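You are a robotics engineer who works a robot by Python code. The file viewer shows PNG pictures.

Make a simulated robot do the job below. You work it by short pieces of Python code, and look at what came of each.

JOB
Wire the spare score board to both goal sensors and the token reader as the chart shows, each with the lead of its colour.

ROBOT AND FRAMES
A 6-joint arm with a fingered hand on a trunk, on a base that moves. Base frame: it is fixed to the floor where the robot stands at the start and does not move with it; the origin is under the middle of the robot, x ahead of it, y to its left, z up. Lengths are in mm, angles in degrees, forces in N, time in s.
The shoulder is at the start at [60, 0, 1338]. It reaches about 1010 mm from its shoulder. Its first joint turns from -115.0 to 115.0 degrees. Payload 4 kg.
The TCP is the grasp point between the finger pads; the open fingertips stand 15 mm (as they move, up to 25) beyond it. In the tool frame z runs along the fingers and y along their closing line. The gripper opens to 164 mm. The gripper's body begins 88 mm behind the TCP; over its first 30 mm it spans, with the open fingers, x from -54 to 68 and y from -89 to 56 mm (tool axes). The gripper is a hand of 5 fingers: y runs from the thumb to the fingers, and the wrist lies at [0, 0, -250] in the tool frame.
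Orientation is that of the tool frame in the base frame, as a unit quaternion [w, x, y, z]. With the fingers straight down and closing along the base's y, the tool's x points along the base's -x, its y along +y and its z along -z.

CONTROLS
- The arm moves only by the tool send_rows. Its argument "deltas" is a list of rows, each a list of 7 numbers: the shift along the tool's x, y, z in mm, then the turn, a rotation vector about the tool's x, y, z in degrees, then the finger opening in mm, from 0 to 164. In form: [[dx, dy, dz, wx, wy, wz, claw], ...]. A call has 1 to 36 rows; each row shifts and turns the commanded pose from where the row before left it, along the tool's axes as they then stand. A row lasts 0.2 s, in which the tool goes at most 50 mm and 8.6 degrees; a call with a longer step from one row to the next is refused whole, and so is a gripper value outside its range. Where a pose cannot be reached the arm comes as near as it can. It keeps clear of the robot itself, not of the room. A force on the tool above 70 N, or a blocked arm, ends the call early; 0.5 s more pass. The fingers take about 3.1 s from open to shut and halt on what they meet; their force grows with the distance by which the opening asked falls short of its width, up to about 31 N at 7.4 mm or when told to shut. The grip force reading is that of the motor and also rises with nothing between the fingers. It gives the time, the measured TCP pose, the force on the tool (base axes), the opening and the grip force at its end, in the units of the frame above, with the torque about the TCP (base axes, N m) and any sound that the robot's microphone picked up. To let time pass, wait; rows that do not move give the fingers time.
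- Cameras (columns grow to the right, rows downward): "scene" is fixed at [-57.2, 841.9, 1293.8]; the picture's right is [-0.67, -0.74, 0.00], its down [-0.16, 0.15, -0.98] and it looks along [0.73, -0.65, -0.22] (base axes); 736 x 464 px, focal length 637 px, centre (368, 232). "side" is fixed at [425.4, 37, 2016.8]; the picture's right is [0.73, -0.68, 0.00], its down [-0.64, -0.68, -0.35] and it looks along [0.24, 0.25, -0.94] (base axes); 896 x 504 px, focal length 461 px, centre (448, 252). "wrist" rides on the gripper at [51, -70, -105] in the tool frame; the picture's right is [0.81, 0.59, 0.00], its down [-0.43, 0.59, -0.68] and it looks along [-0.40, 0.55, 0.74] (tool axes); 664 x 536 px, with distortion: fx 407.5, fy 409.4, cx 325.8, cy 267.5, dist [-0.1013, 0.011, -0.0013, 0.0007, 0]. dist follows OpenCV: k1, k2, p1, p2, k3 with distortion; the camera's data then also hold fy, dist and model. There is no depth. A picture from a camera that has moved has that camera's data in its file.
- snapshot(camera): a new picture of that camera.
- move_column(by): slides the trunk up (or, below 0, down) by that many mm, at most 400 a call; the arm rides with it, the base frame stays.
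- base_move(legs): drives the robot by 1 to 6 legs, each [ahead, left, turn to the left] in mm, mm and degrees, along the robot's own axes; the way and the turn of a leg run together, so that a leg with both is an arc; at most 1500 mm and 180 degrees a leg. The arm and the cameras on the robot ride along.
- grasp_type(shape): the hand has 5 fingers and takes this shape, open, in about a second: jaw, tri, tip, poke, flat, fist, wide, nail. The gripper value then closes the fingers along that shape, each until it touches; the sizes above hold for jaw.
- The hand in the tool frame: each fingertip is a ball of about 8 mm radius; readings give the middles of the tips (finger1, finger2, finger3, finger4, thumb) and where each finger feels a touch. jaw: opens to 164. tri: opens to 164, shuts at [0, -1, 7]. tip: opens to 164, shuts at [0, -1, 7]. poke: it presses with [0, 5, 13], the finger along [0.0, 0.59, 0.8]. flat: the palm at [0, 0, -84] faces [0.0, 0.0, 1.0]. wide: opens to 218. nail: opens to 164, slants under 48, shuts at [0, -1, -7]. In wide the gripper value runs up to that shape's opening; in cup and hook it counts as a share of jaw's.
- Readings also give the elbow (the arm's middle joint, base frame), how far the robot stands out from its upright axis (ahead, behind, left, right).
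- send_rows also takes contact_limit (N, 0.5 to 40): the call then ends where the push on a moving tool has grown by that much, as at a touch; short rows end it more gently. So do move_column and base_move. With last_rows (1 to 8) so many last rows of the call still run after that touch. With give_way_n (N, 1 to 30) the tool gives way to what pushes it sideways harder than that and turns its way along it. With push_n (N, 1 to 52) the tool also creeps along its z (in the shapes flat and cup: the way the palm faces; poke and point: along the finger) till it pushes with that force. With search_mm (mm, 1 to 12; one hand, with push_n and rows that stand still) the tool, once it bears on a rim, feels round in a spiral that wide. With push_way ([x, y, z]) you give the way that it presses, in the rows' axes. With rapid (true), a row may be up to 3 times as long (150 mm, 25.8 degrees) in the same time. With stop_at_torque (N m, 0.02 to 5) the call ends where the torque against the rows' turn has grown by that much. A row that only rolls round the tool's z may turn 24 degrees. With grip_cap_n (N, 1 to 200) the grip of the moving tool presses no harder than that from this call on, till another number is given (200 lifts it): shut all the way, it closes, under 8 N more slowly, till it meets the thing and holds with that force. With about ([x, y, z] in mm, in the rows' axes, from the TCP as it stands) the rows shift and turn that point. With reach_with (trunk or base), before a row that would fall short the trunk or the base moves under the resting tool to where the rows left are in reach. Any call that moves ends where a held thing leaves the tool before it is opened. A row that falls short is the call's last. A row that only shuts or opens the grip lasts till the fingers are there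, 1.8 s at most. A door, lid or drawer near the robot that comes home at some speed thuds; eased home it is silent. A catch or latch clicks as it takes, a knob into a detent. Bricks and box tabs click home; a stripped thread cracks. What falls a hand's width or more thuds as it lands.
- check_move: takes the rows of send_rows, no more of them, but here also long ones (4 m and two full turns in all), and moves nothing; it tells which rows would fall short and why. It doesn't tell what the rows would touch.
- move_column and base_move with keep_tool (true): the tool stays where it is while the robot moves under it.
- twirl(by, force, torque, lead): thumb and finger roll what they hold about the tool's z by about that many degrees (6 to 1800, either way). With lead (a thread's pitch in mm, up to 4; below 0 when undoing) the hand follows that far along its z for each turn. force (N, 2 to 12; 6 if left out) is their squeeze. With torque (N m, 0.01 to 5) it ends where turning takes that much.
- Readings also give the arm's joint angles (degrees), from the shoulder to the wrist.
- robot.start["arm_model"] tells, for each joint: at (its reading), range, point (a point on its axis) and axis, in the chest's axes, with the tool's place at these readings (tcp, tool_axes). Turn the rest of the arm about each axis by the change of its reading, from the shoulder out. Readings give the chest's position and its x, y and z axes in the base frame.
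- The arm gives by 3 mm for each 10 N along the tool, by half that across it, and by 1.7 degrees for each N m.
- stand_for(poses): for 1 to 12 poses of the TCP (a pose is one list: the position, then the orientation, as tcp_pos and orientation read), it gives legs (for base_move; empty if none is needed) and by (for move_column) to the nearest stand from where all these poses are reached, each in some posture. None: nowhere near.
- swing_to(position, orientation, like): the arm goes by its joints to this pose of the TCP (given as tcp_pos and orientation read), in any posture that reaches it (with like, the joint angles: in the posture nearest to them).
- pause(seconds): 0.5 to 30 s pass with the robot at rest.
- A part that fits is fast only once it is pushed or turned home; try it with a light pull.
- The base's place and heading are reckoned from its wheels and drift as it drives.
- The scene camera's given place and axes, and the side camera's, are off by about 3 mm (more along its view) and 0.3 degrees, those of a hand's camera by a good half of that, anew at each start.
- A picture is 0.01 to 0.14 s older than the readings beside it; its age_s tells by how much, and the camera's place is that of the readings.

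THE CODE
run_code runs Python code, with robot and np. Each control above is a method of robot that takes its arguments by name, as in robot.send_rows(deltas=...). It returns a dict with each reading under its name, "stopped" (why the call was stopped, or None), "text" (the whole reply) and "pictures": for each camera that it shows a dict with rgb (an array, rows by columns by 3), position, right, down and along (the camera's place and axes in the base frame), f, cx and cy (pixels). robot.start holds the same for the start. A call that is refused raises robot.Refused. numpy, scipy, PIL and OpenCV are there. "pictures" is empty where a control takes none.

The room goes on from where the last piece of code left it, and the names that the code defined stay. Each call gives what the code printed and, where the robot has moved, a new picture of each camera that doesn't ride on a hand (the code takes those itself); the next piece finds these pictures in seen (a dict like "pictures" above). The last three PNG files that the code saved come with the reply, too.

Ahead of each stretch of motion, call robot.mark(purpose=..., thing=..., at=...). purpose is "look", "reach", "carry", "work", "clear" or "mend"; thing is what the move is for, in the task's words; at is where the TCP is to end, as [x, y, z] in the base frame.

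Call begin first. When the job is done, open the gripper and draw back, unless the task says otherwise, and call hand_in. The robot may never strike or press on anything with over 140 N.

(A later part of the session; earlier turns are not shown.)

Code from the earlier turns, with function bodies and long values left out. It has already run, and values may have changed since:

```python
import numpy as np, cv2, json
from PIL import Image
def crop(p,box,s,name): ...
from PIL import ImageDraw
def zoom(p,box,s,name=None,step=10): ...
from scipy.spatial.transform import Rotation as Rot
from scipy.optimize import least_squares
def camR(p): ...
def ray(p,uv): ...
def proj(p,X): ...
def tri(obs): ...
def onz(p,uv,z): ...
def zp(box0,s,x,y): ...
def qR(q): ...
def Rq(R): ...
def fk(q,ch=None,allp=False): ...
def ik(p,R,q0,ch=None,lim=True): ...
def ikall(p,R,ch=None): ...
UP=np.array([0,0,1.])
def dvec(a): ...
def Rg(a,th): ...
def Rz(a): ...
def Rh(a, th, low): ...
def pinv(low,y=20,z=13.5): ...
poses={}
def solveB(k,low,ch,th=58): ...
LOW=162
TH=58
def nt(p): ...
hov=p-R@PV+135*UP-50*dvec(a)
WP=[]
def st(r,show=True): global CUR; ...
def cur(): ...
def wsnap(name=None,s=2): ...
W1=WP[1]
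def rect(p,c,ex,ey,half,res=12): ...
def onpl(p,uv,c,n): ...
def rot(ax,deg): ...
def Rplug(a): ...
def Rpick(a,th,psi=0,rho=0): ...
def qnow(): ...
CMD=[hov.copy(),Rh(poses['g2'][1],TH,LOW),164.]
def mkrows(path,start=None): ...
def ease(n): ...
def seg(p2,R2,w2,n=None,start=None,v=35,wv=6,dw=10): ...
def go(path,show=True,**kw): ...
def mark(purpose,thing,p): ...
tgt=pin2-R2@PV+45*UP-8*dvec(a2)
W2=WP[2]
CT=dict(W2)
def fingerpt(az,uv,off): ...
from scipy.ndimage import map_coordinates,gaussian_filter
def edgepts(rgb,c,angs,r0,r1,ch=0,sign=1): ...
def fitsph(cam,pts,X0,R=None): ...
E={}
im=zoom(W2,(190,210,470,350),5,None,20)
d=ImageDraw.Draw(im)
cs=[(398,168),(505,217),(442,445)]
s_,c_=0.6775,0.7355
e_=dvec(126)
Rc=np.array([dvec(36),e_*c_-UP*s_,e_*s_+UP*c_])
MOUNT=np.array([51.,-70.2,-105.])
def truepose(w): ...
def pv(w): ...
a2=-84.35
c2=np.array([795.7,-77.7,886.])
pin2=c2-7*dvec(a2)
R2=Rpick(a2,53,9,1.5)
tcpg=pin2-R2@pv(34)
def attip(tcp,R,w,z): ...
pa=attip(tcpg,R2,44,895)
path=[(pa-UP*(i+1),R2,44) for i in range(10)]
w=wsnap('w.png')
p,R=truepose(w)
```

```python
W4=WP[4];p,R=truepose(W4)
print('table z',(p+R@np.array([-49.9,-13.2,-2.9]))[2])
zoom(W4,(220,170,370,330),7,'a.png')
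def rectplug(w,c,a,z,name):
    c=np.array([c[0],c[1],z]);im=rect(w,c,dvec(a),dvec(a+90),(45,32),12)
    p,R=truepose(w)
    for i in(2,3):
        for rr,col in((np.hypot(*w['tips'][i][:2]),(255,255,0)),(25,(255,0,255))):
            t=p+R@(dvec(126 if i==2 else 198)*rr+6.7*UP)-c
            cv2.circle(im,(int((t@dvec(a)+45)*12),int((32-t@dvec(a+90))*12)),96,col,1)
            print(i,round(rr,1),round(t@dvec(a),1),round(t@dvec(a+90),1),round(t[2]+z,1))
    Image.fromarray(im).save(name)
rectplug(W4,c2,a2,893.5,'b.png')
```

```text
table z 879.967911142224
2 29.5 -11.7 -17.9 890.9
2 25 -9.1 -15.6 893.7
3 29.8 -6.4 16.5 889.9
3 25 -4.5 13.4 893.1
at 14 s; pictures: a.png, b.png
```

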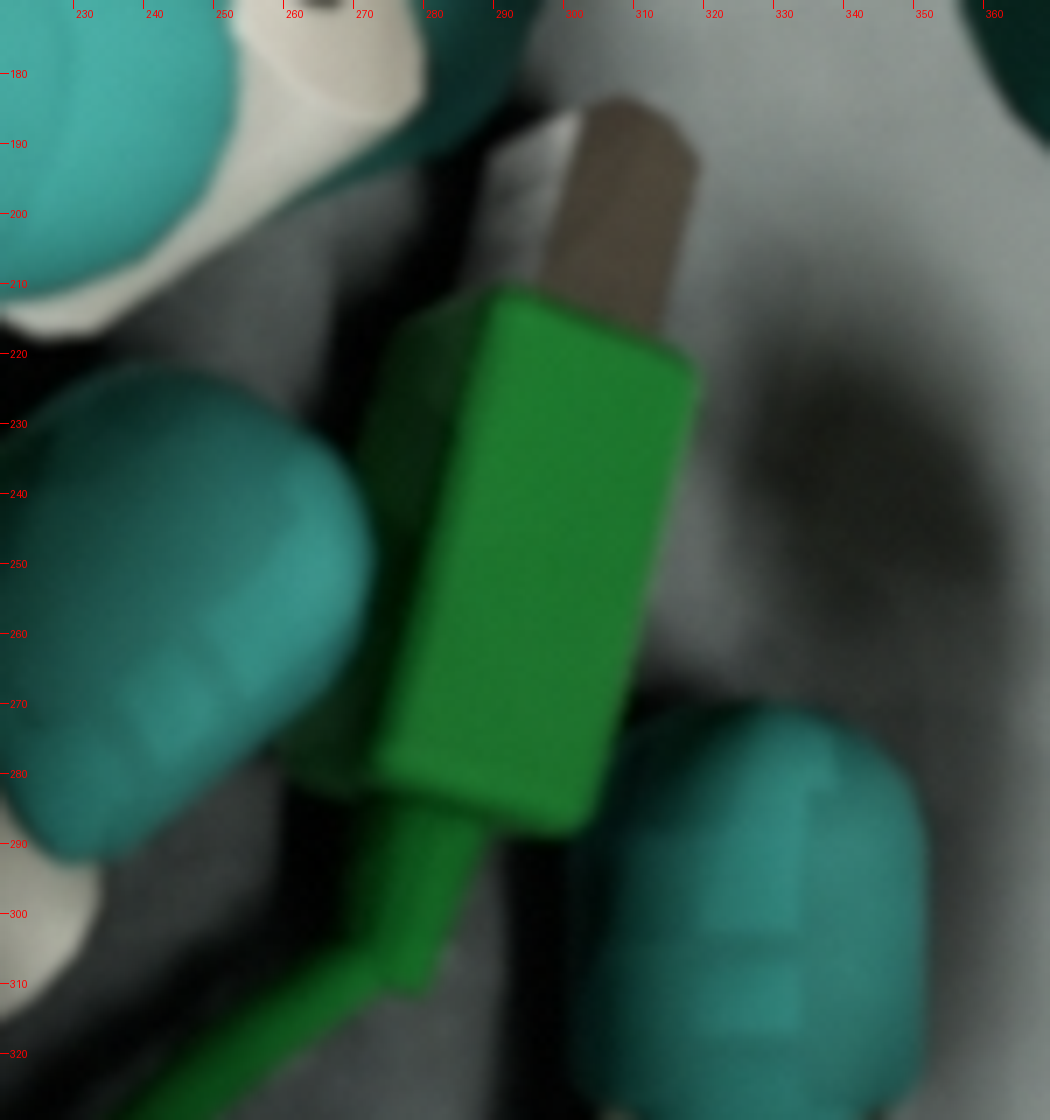

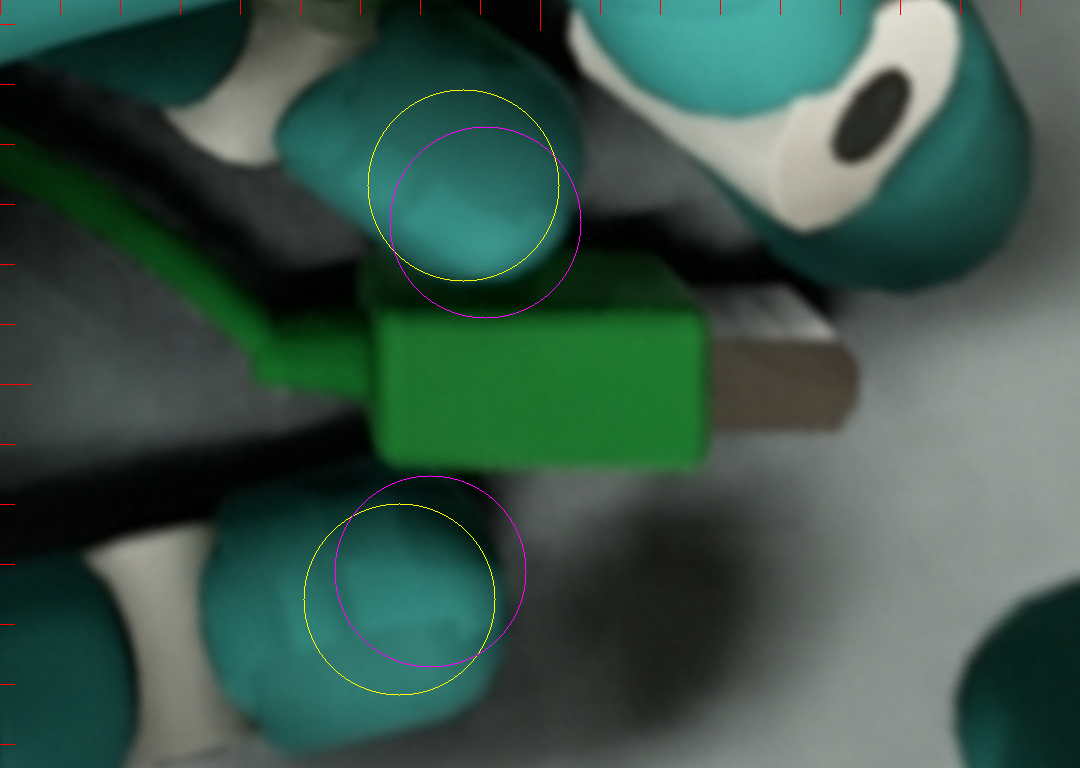

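```python
print('sag',truepose(WP[2])[0]-tgt,truepose(WP[3])[0]-pa,truepose(WP[1])[0]-hov)
CMD[:]=[np.array([pa[0],pa[1],913.4]),R2,44]
p0=CMD[0].copy()
mark('reach','green lead, first plug',p0-3.2*UP)
r=go([(p0-2.3*UP,R2,37),(p0-3.0*UP,R2,0),(p0-3.2*UP,R2,0),(p0-3.2*UP,R2,0),(p0-3.2*UP,R2,0),(p0-3.2*UP,R2,0),(p0-3.2*UP,R2,0),(p0-3.2*UP,R2,0)],grip_cap_n=22)
w=wsnap('w.png');p,R=truepose(w);print(p,'tipz',(p+w['tips']@R.T)[:,2],np.hypot(w['tips'][:,0],w['tips'][:,1]))
rectplug(w,c2,a2,893.5,'b.png')
zoom(seen['scene'],(360,230,450,305),12,'a.png')
```

```text
sag [-0.88 -0.38 -0.73] [-0.99 -0.   -0.99] [-0.33 -0.18 -0.92]
t 15.8 tcp [796.5, -76.9, 910.4] nt [ 710.98 -367.2   910.4 ] F [-0.1, 0.2, 1.1] M [0.0, -0.03, 0.01] w 32.0 gf 21.8 stop None
  q [-10.3, 87.0, 0.0, 47.6, 126.2, -74.0, 60.5] chest [92.9, 3.1, 1336.9]
  err [1.37 0.75 0.2 ] [-0.16 -0.04  0.12] tips [[7.9, -2.6, -2.0], [5.4, 7.0, -2.1], [-3.6, 12.9, -0.6], [-11.9, -9.7, 1.2], [-0.9, -12.1, 0.8]]
  >> mean force: [-0.1, 0.08, 0.14]
  >> touch: [-, -, [-2.6, 9.2, -0.2], [-8.9, -6.8, 3.1], -]
  >> joints allow a turn about the tool's z of: [110.0, -230.0]
wrist pic 5
[794.48 -79.02 909.44] tipz [917.3  913.29 904.13 901.72 910.98] [ 8.32  8.84 13.39 15.35 12.13]
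2 13.4 -1.1 -9.3 896.9
2 25 -7.8 -15.3 889.6
3 15.4 0.5 7.5 895.3
3 25 -3.2 13.7 888.8
at 16 s; pictures: scene, side, w.png, b.png, a.png
```

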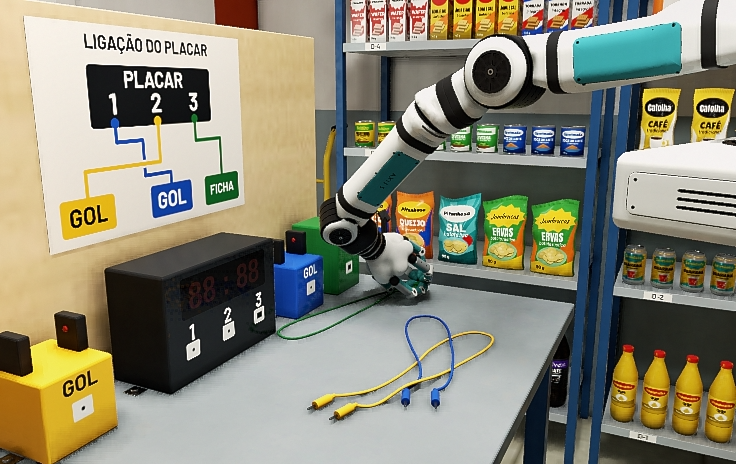

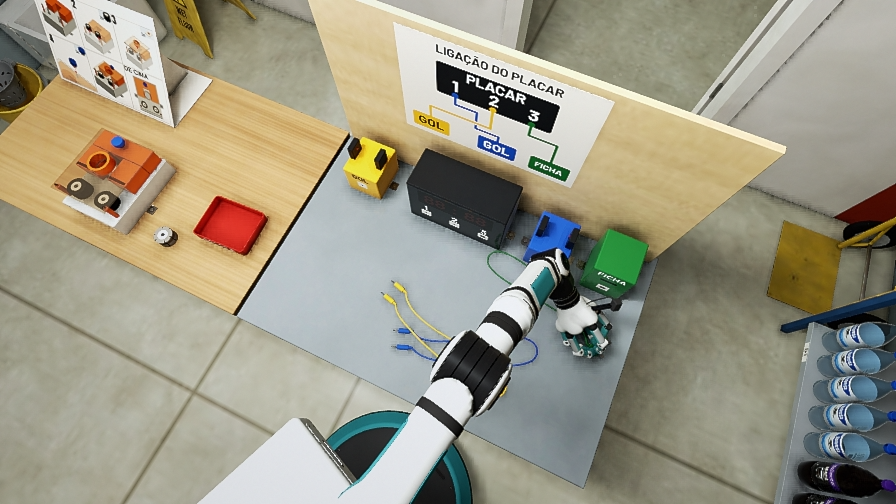

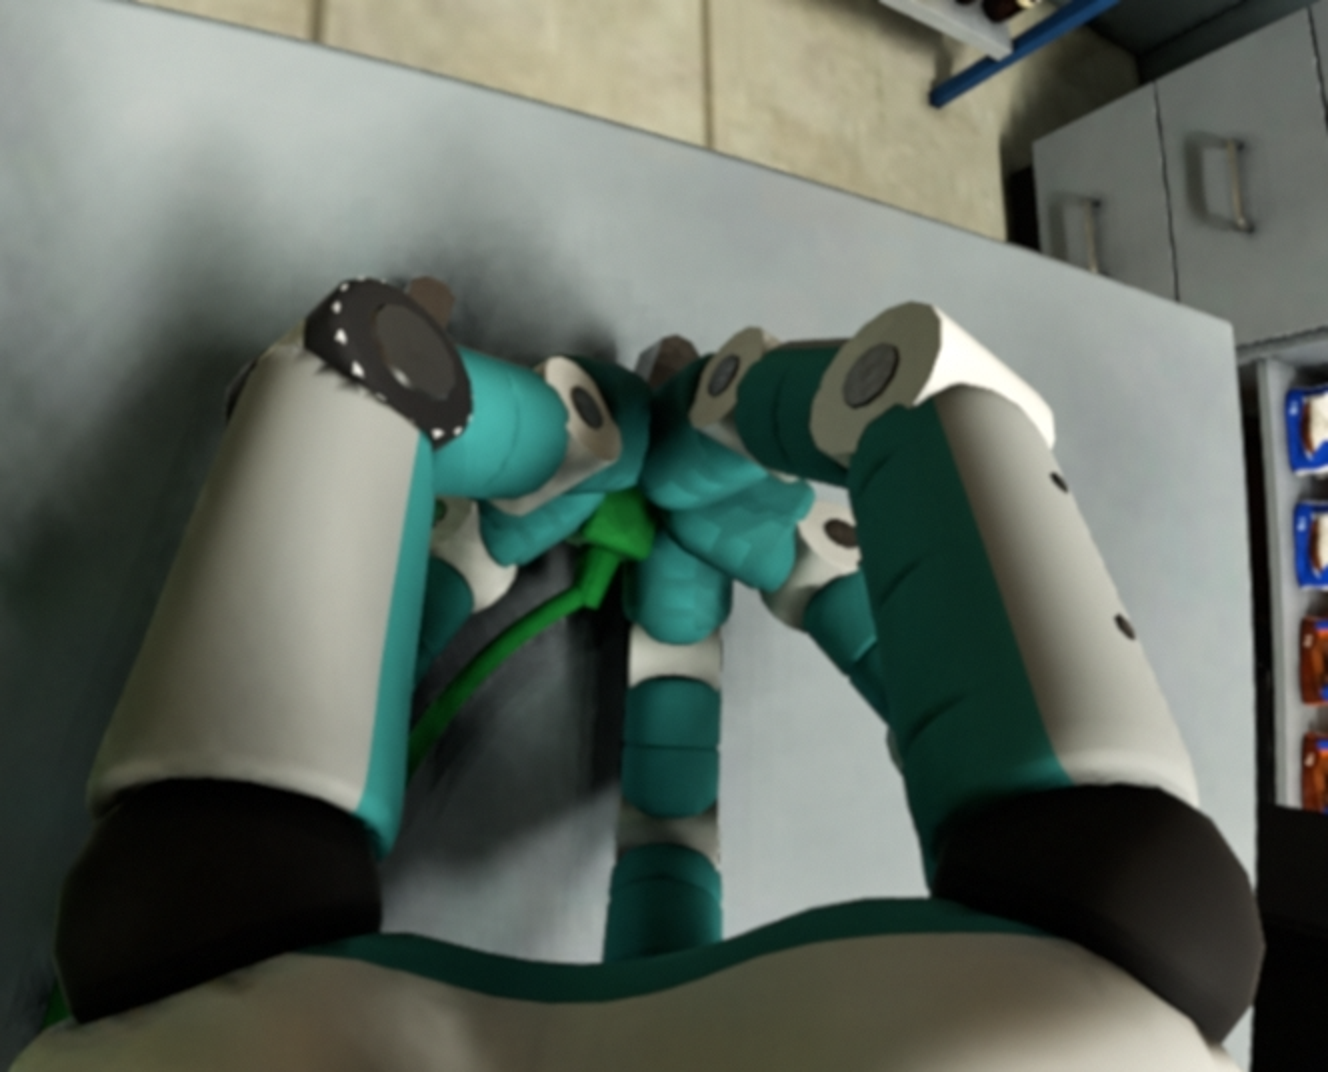

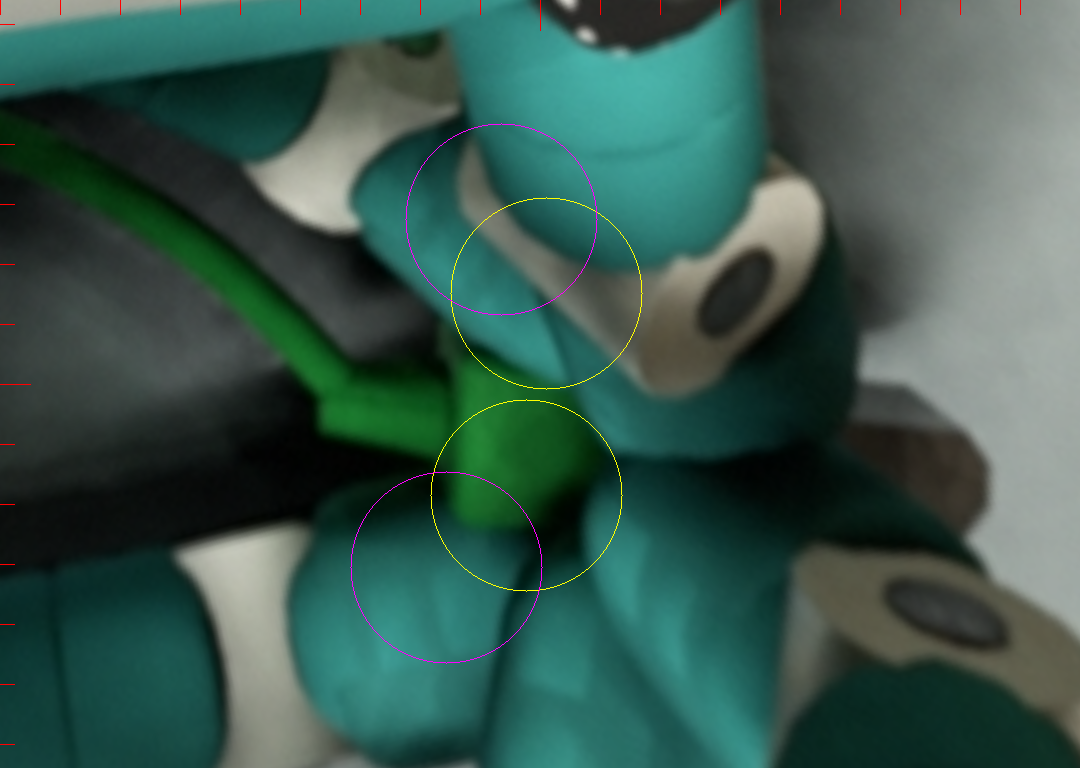

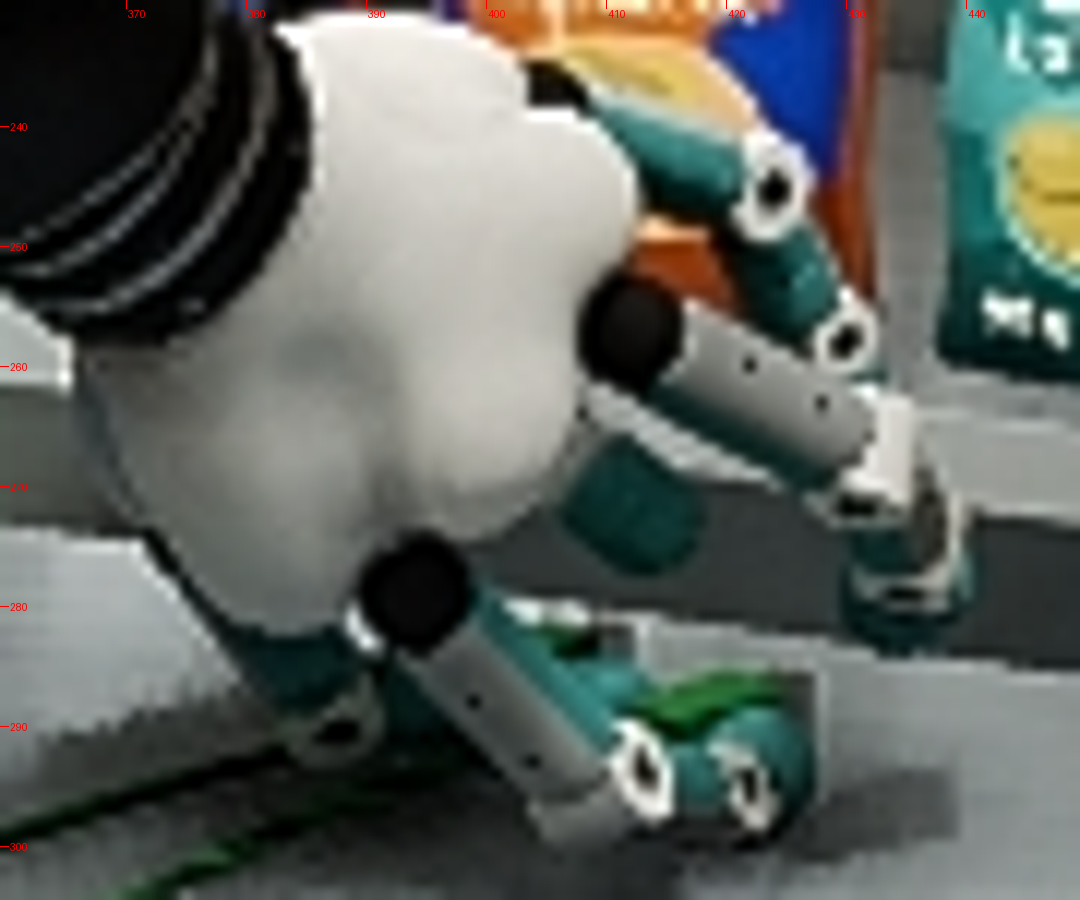

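```python
W5=WP[5]
zoom(seen['scene'],(380,255,450,310),16,'a.png')
zoom(W5,(250,155,390,325),7,'b.png')
zoom(seen['side'],(560,310,625,375),15,'c.png')
```

```text
at 16 s; pictures: a.png, b.png, c.png
```

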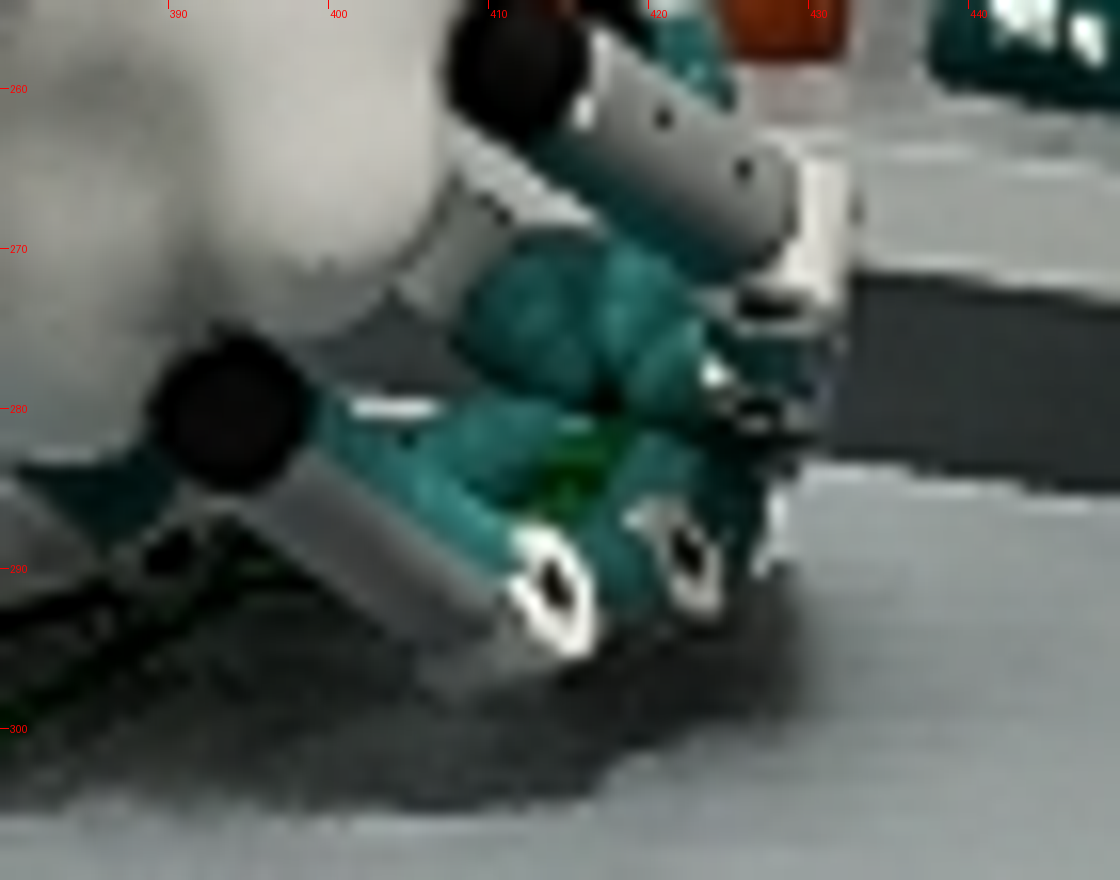

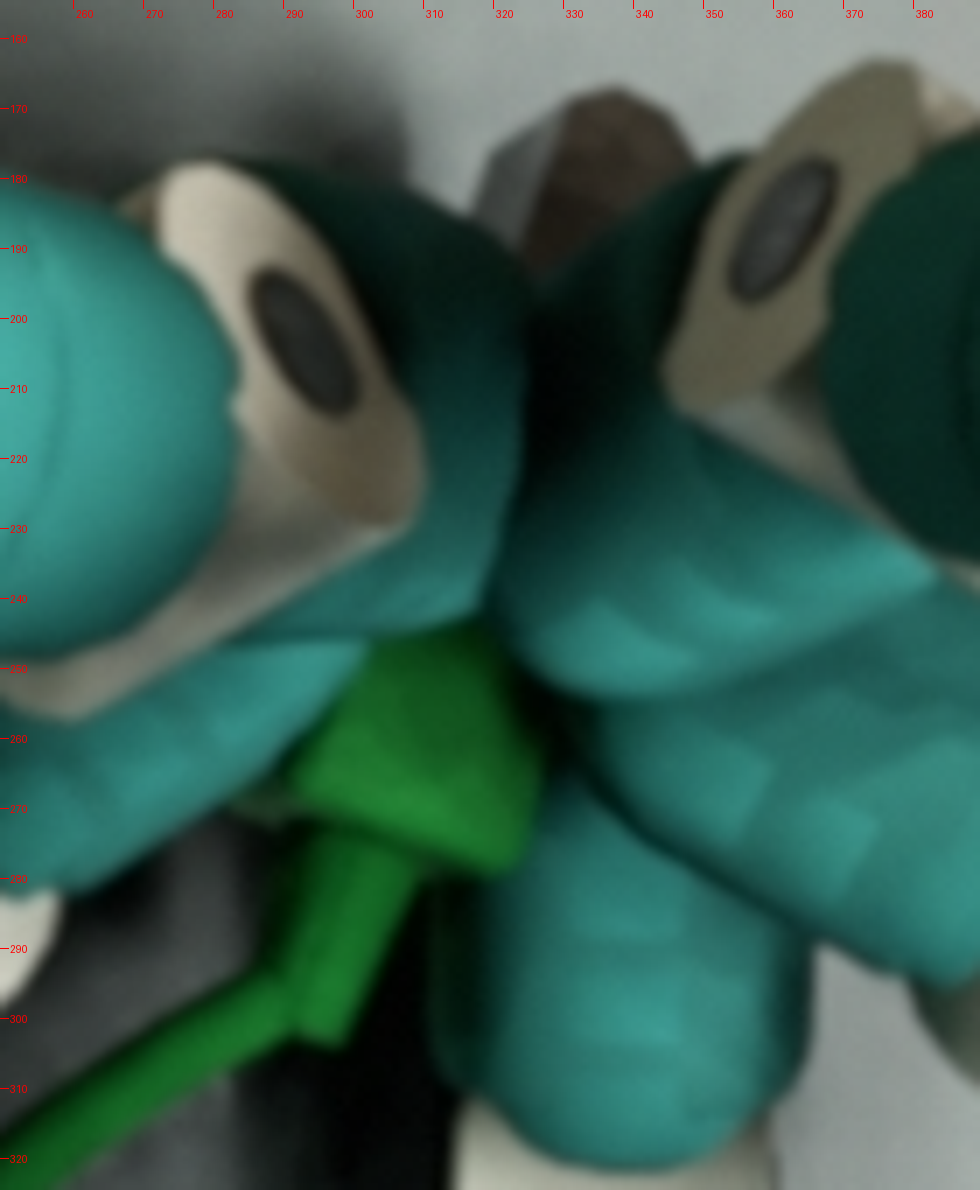

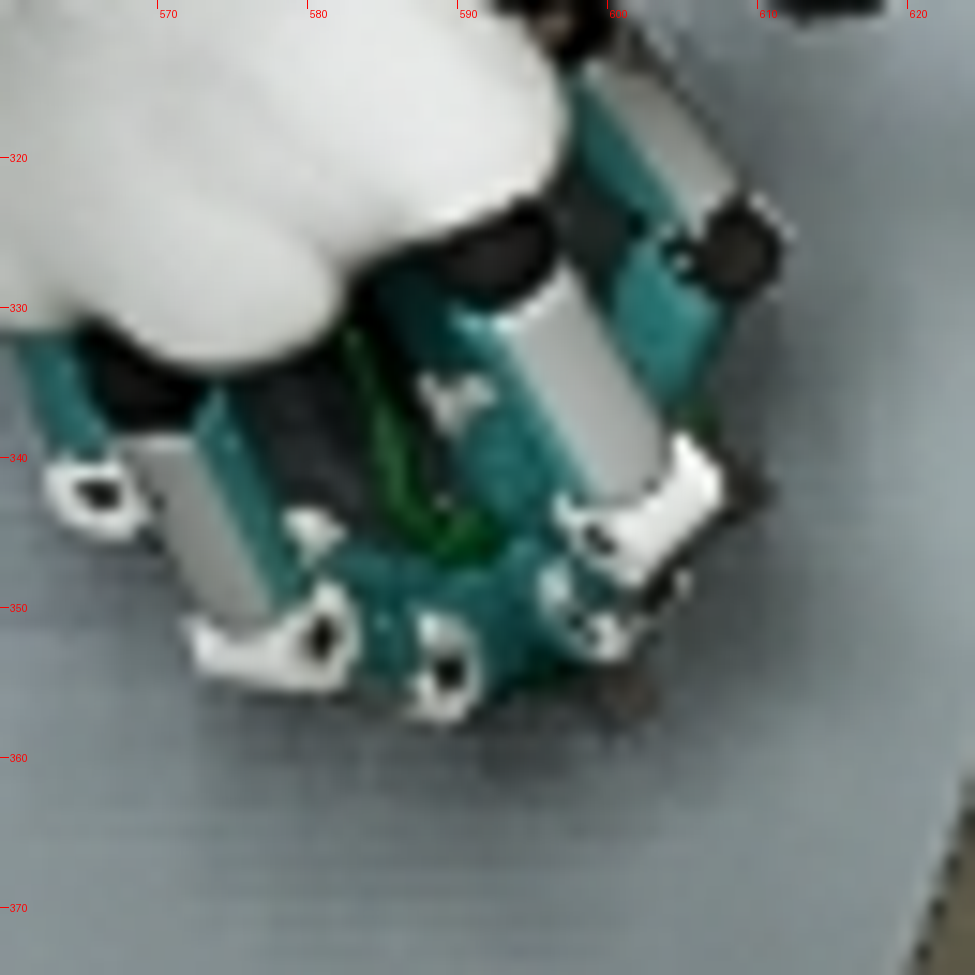

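```python
ZT=880.0
f4={'rtl':((375,778),6.0),'rtr':((590,838),6.0),'rel':((400,993),0.5),'ntl':((582,112),5.85),'ttl':((622,95),5.85),'ttr':((672,122),5.85),'ntr':((700,165),5.85),'nbl':((487,152),-5.85),'ftl':((497,283),6.0),'ftr':((702,368),6.0)}
Rp=Rplug(a2);GM={}
cc=np.array([c2[0],c2[1],ZT+6.5])
for k,(uv,h) in f4.items(): GM[k]=Rp.T@(onz(W4,zp((220,170),7,*uv),ZT+6.5+h)-cc)
off=(GM['rtl']+GM['rtr']+GM['ftl']+GM['ftr'])/4*[1,1,0]
for k in GM: GM[k]=GM[k]-off;print(k,GM[k])
def pnp(model,feats,p0,R0,extra=None):
    def f(x):
        R=Rot.from_rotvec(x[3:]).as_matrix()@R0
        r=np.concatenate([proj(CT,x[:3]+R@model[k])-np.array(uv) for k,uv in feats.items()])
        return r if extra is None else np.r_[r,extra(x[:3],R)]
    r=least_squares(f,np.r_[p0,0,0,0]);J=r.jac;cov=np.linalg.inv(J.T@J)*0.5**2
    return r.x[:3],Rot.from_rotvec(r.x[3:]).as_matrix()@R0,r.fun,np.sqrt(np.diag(cov))*[1,1,1,57.3,57.3,57.3]
f5={'rtl':(292,785),'rtr':(517,877),'rel':(320,1044),'ntl':(565,103),'ttl':(617,86),'ttr':(668,110),'nbl':(490,157)}
p,R=truepose(W5)
pp,RR,res,sd=pnp(GM,{k:zp((250,155),7,*v) for k,v in f5.items()},R.T@(cc-p),R.T@Rp)
print(pp,res,sd)
print('world centre',p+R@pp,'rotation from table pose (plug axes)',np.degrees(Rot.from_matrix(Rp.T@R@RR).as_rotvec()))
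print('tips in plug frame',(W5['tips']-pp)@RR)
print('touch',(np.array([[-2.6,9.2,-0.2],[-8.9,-6.8,3.1]])-pp)@RR)
```

```text
rtl [-13.84   6.35   6.  ]
rtr [-13.54  -6.51   6.  ]
rel [-23.87  -0.17   0.5 ]
ntl [24.88  4.26  5.85]
ttl [26.76  2.2   5.85]
ttr [26.49 -1.14  5.85]
ntr [24.78 -3.45  5.85]
nbl [25.12  4.84 -5.85]
ftl [13.78  6.62  6.  ]
ftr [13.6  -6.47  6.  ]
[-6.5   2.24 10.19] [-0.87  0.92  1.54  0.05 -0.58 -1.15  0.28 -0.54 -0.47 -0.34  0.2   0.71 -0.11  0.36] [0.29 0.38 0.61 0.7  0.78 0.78]
world centre [793.83 -83.07 897.85] rotation from table pose (plug axes) [-10.94  -1.74  -4.58]
tips in plug frame [[  0.06  -2.98  19.25]
 [ -4.01 -10.28  13.91]
 [ -9.57 -11.2    4.62]
 [ -6.87  12.7    6.65]
 [ -0.25   9.64  15.24]]
touch [[-7.7  -8.39  6.48]
 [-4.45  8.82  6.35]]
at 16 s; pictures: none, as the robot has not moved
```

```python
p0=CMD[0].copy()
mark('mend','green lead, first plug',p0+5*UP)
r=go([(p0,R2,36),(p0+3*UP,R2,40),(p0+5*UP,R2,44),(p0+5*UP,R2,44)])
w=wsnap('w.png');p,R=truepose(w);print(p,'tipz',(p+w['tips']@R.T)[:,2],np.hypot(w['tips'][:,0],w['tips'][:,1]))
rectplug(w,c2,a2,893,'b.png')
```

```text
t 17.5 tcp [796.3, -78.0, 916.2] nt [ 710.39 -368.14  916.2 ] F [-0.4, 0.4, 0.9] M [-0.02, 0.0, -0.01] w 43.5 gf 0.1 stop None
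  q [-10.3, 86.1, 0.0, 48.5, 126.2, -74.0, 60.6] chest [92.9, 3.1, 1336.9]
  err [ 1.17 -0.35  1.  ] [-0.16 -0.04  0.12] tips [[27.4, -9.2, 5.5], [16.5, 22.8, 5.6], [-15.9, 22.2, 6.3], [-27.4, -8.7, 5.9], [-0.8, -28.6, 5.8]]
  >> joints allow a turn about the tool's z of: [110.0, -230.0]
wrist pic 6
[794.45 -76.98 914.9 ] tipz [934.79 919.15 893.9  892.22 917.24] [28.9  28.14 27.31 28.75 28.61]
2 27.3 -11.1 -16.3 893.6
2 25 -9.8 -15.1 895.0
3 28.7 -6.7 16.3 891.8
3 25 -5.2 13.9 894.3
at 18 s; pictures: scene, side, w.png, b.png
```

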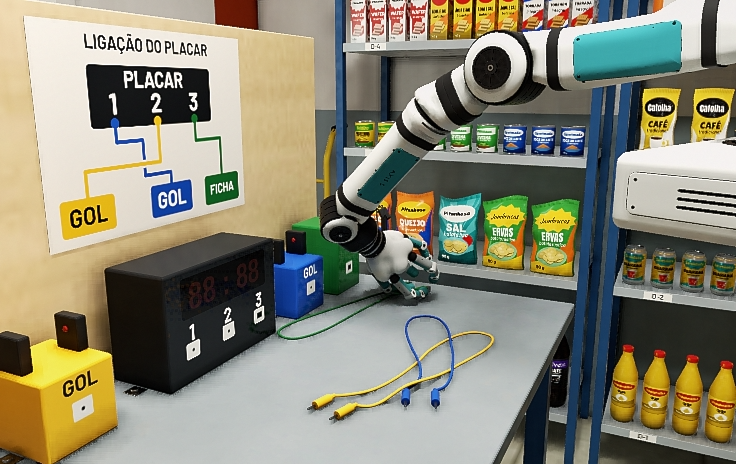

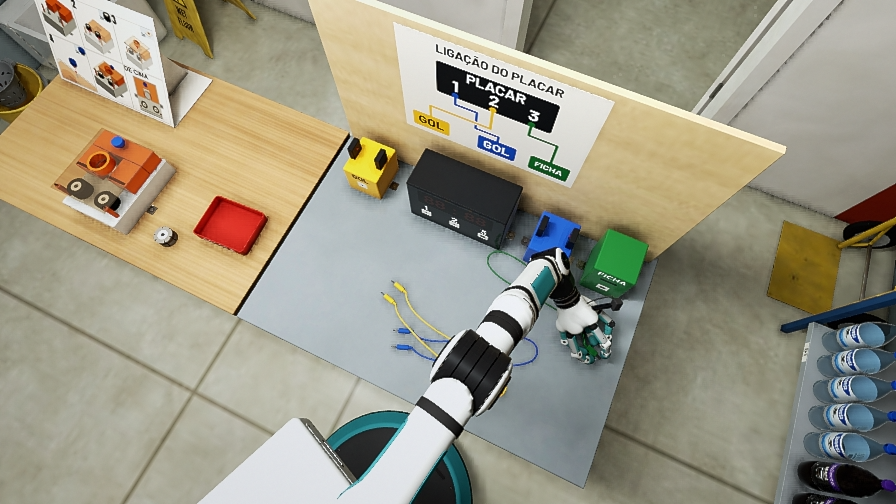

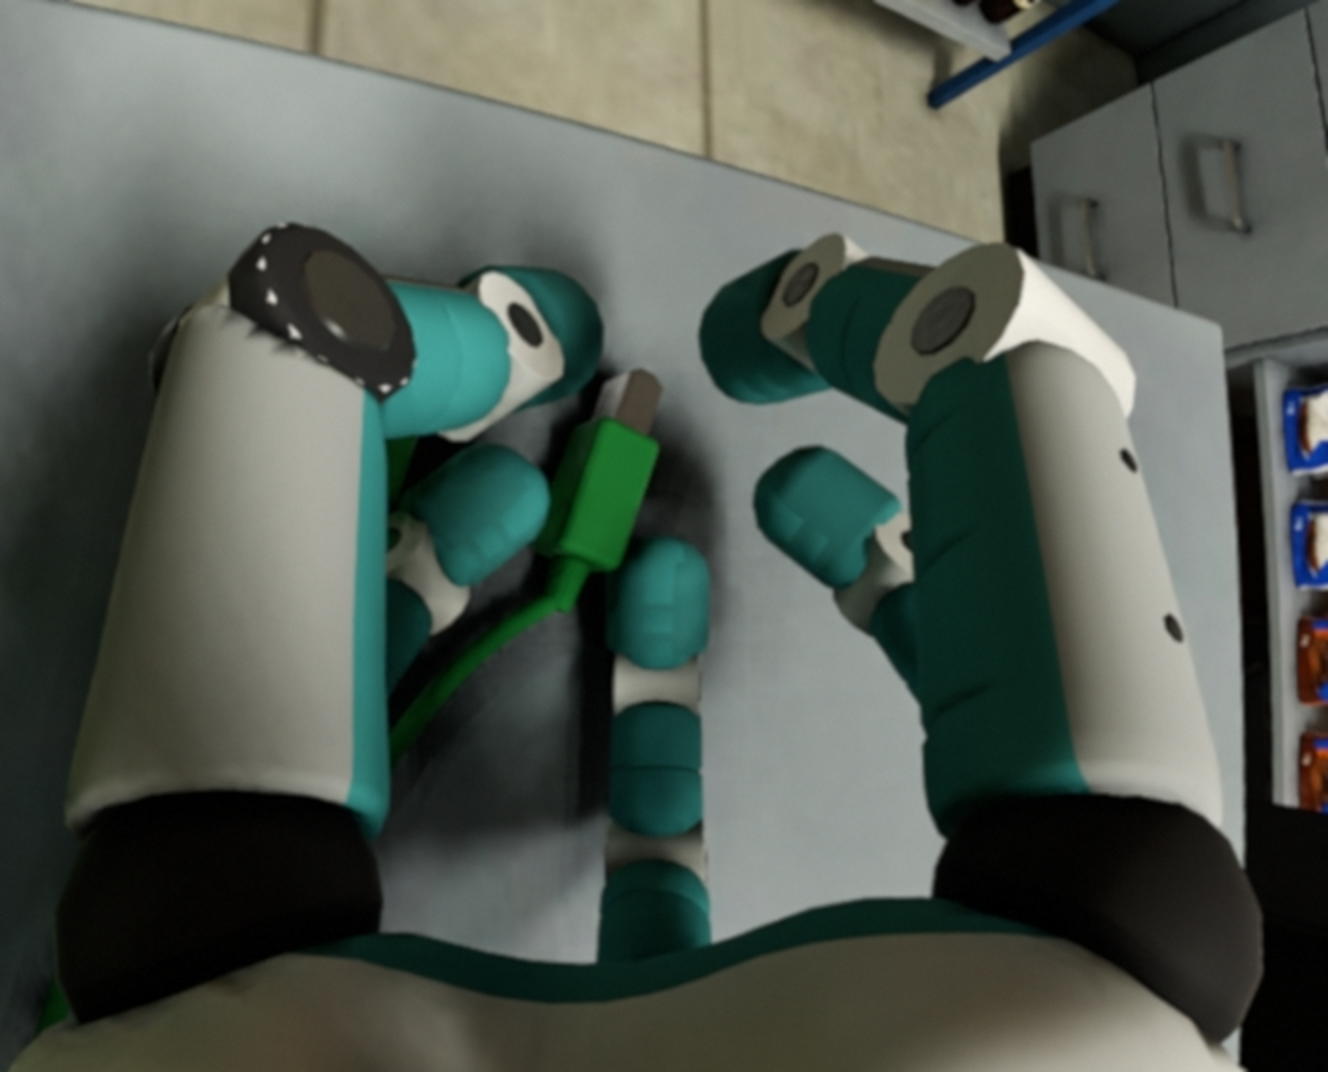

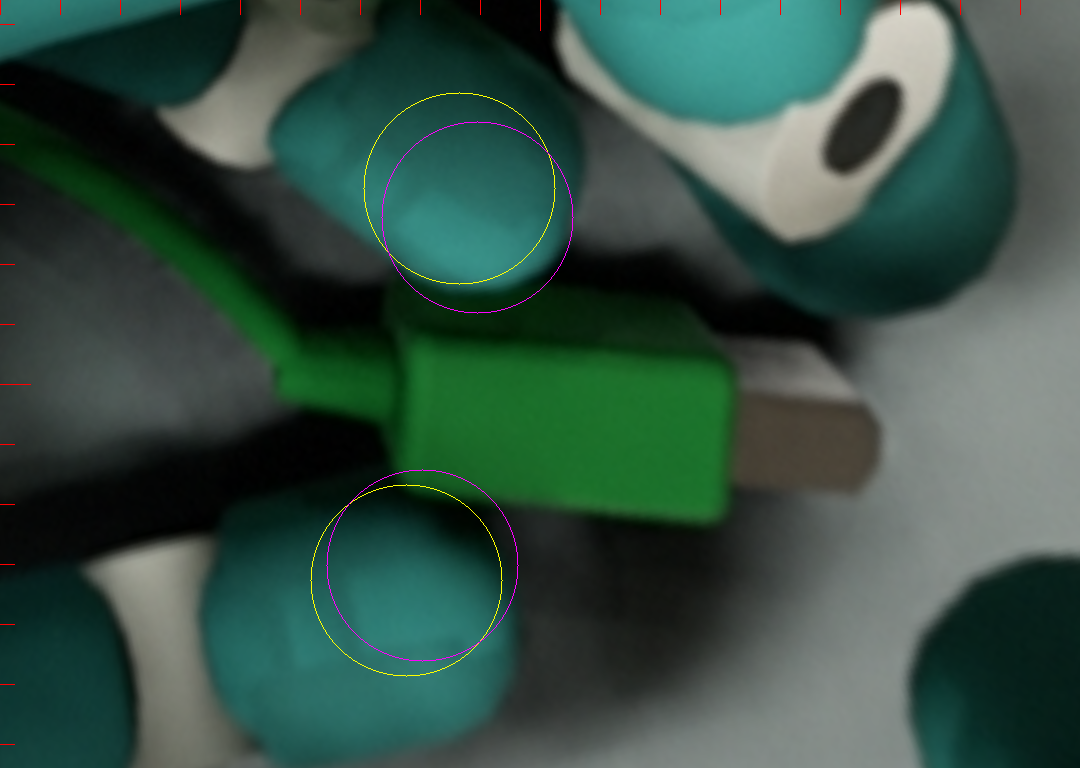

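```python
SAG=np.array([-0.8,0.2,-0.6])
def fromrect(c,a,px,py): return np.array([c[0],c[1],0])+dvec(a)*(px/12-45)+dvec(a+90)*(32-py/12)
def plugtop(c,a,rl,fl,fr,rr):
    C=[fromrect(c,a,*u) for u in(rl,fl,fr,rr)];m=np.mean(C,0);d=(C[1]+C[2]-C[0]-C[3])/2
    return np.array([m[0],m[1],ZT+6.5]),np.degrees(np.arctan2(d[1],d[0])),np.linalg.norm(d)
c2,a2,L=plugtop(c2,a2,(408,334),(738,360),(727,527),(396,496));print(c2,a2,L)
F4=np.array([-27.4,-8.9,6.]);F3=np.array([-16.9,23.3,6.])
def tippath(c,a,R,tip,x,side,w):
    # side=+1: finger on the plug's left, tips it to the right
    out=[]
    for y,z in[(-22.5,9.8),(-20.5,11.5),(-18.3,14.3),(-15.8,17.3),(-12.8,19.7),(-9,20.8),(-5,21),(-1,21)]:
        q=np.array([c[0],c[1],ZT+z])+dvec(a)*x-side*dvec(a+90)*(y+6.5)
        out.append((q-R@tip-SAG,R,w))
    return out
R2=Rpick(a2,50,0,1)
tp=tippath(c2,a2,R2,F4,-2,1,44)
mark('work','green lead, first plug',tp[-1][0])
r=go(seg(*tp[0],n=4)+[tp[0]]+tp[1:])
w=wsnap('w.png');p,R=truepose(w);print(p,p-tp[-1][0],'tipz',(p+w['tips']@R.T)[:,2])
rectplug(w,c2,a2,893,'b.png')
```

```text
[792.17 -80.33 886.5 ] -89.2785934103399 27.643878667397182
t 20.3 tcp [772.8, -89.2, 923.5] nt [ 684.41 -369.81  923.5 ] F [0.2, 0.2, -0.1] M [0.01, -0.04, 0.02] w 43.6 gf 0.1 stop None
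  q [-9.1, 76.2, 0.0, 66.3, 122.9, -64.2, 65.2] chest [92.7, 3.0, 1336.9]
  err [ 1.77 -0.01 -0.1 ] [-0.02 -0.07 -0.2 ] tips [[27.6, -8.9, 5.8], [16.9, 24.0, 6.8], [-16.4, 24.4, 6.2], [-29.2, -10.5, 7.7], [0.4, -30.0, 6.2]]
  >> joints allow a turn about the tool's z of: [100.0, -230.0]
wrist pic 7
[770.88 -88.93 923.44] [-0.15  0.27 -0.17] tipz [941.94 926.18 902.03 899.38 926.38]
2 29.4 -1.8 -39.0 901.2
2 25 0.5 -36.4 903.9
3 31.0 -2.6 -3.5 899.6
3 25 0.5 -7.0 903.4
at 20 s; pictures: scene, side, w.png, b.png
```

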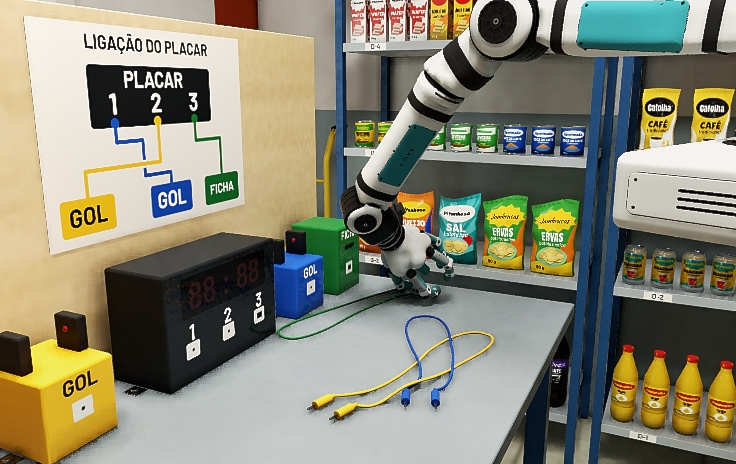

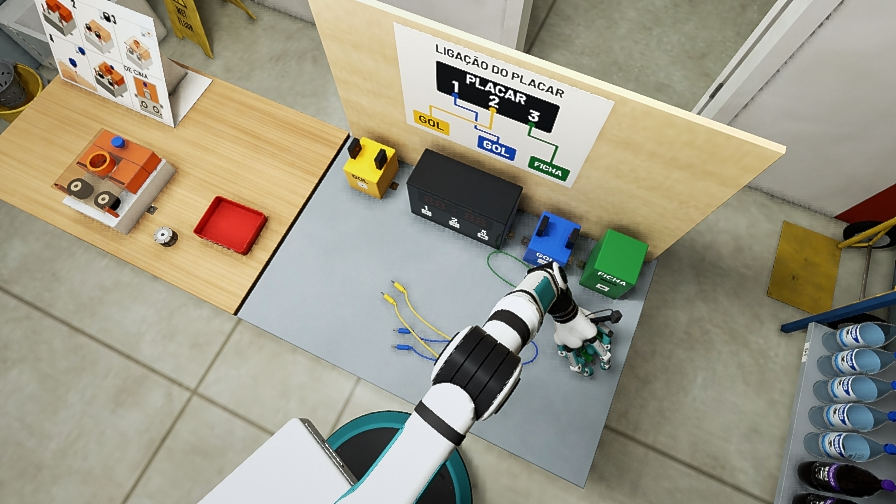

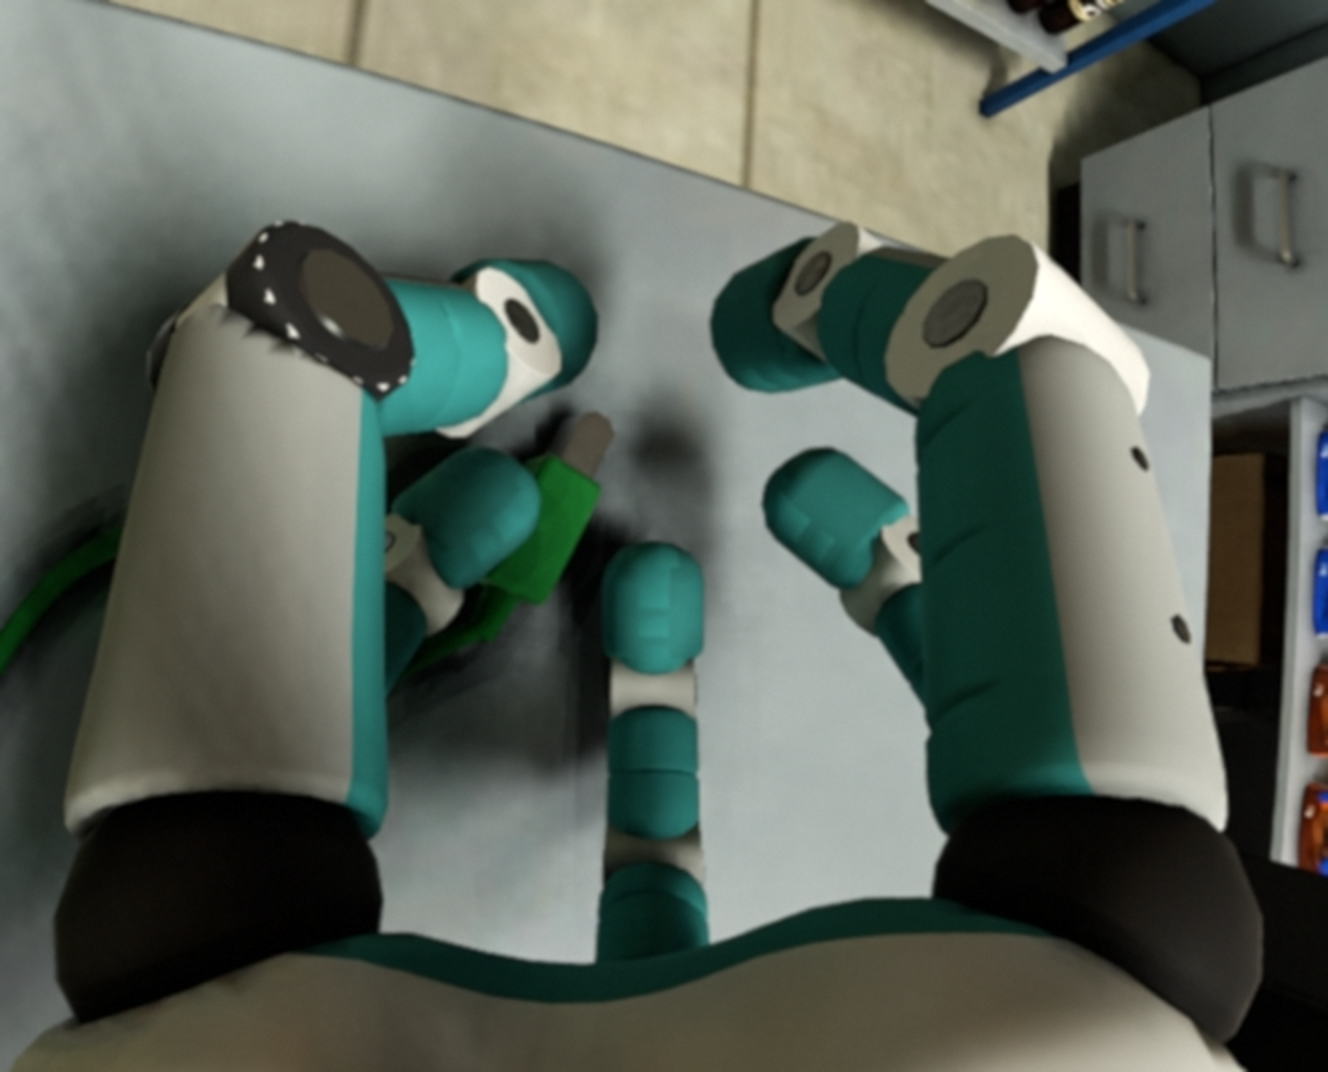

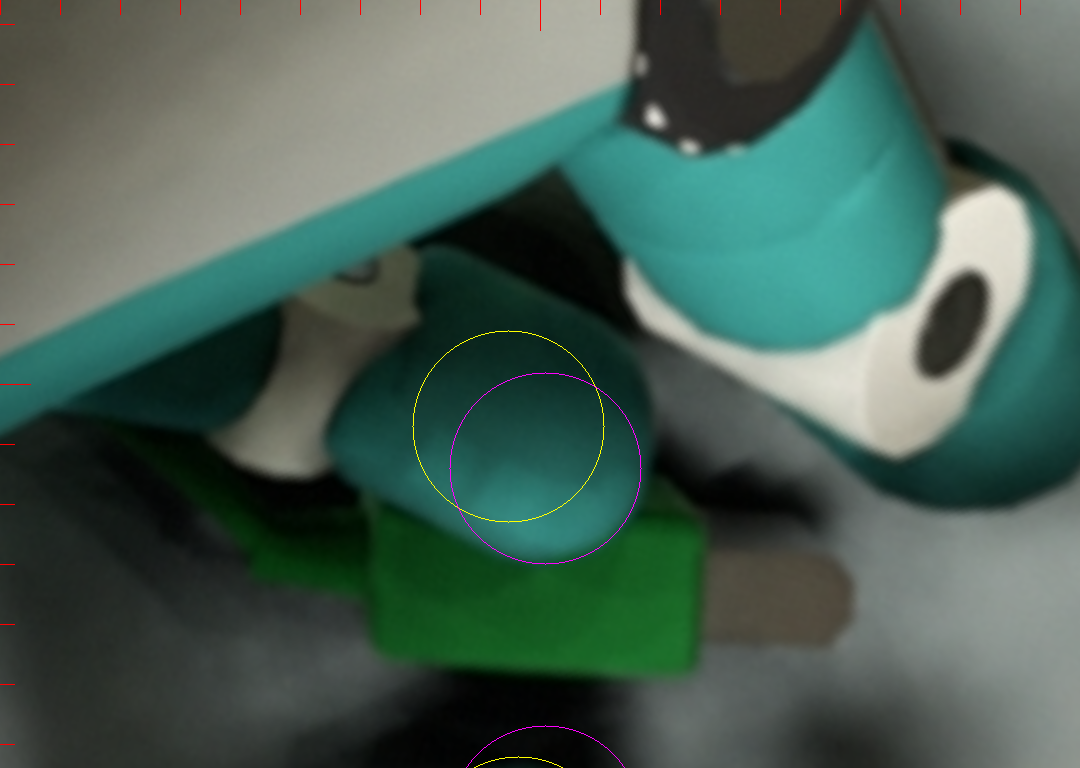

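```python
W7=WP[7]
def enh(w,g=0.6):
    w2=dict(w);w2['rgb']=(255*(w['rgb']/255.)**g).astype(np.uint8);return w2
zoom(enh(W7),(195,190,330,340),8,'a.png')
zoom(enh(seen['scene']),(385,260,455,310),16,'b.png')
```

```text
at 20 s; pictures: a.png, b.png
```

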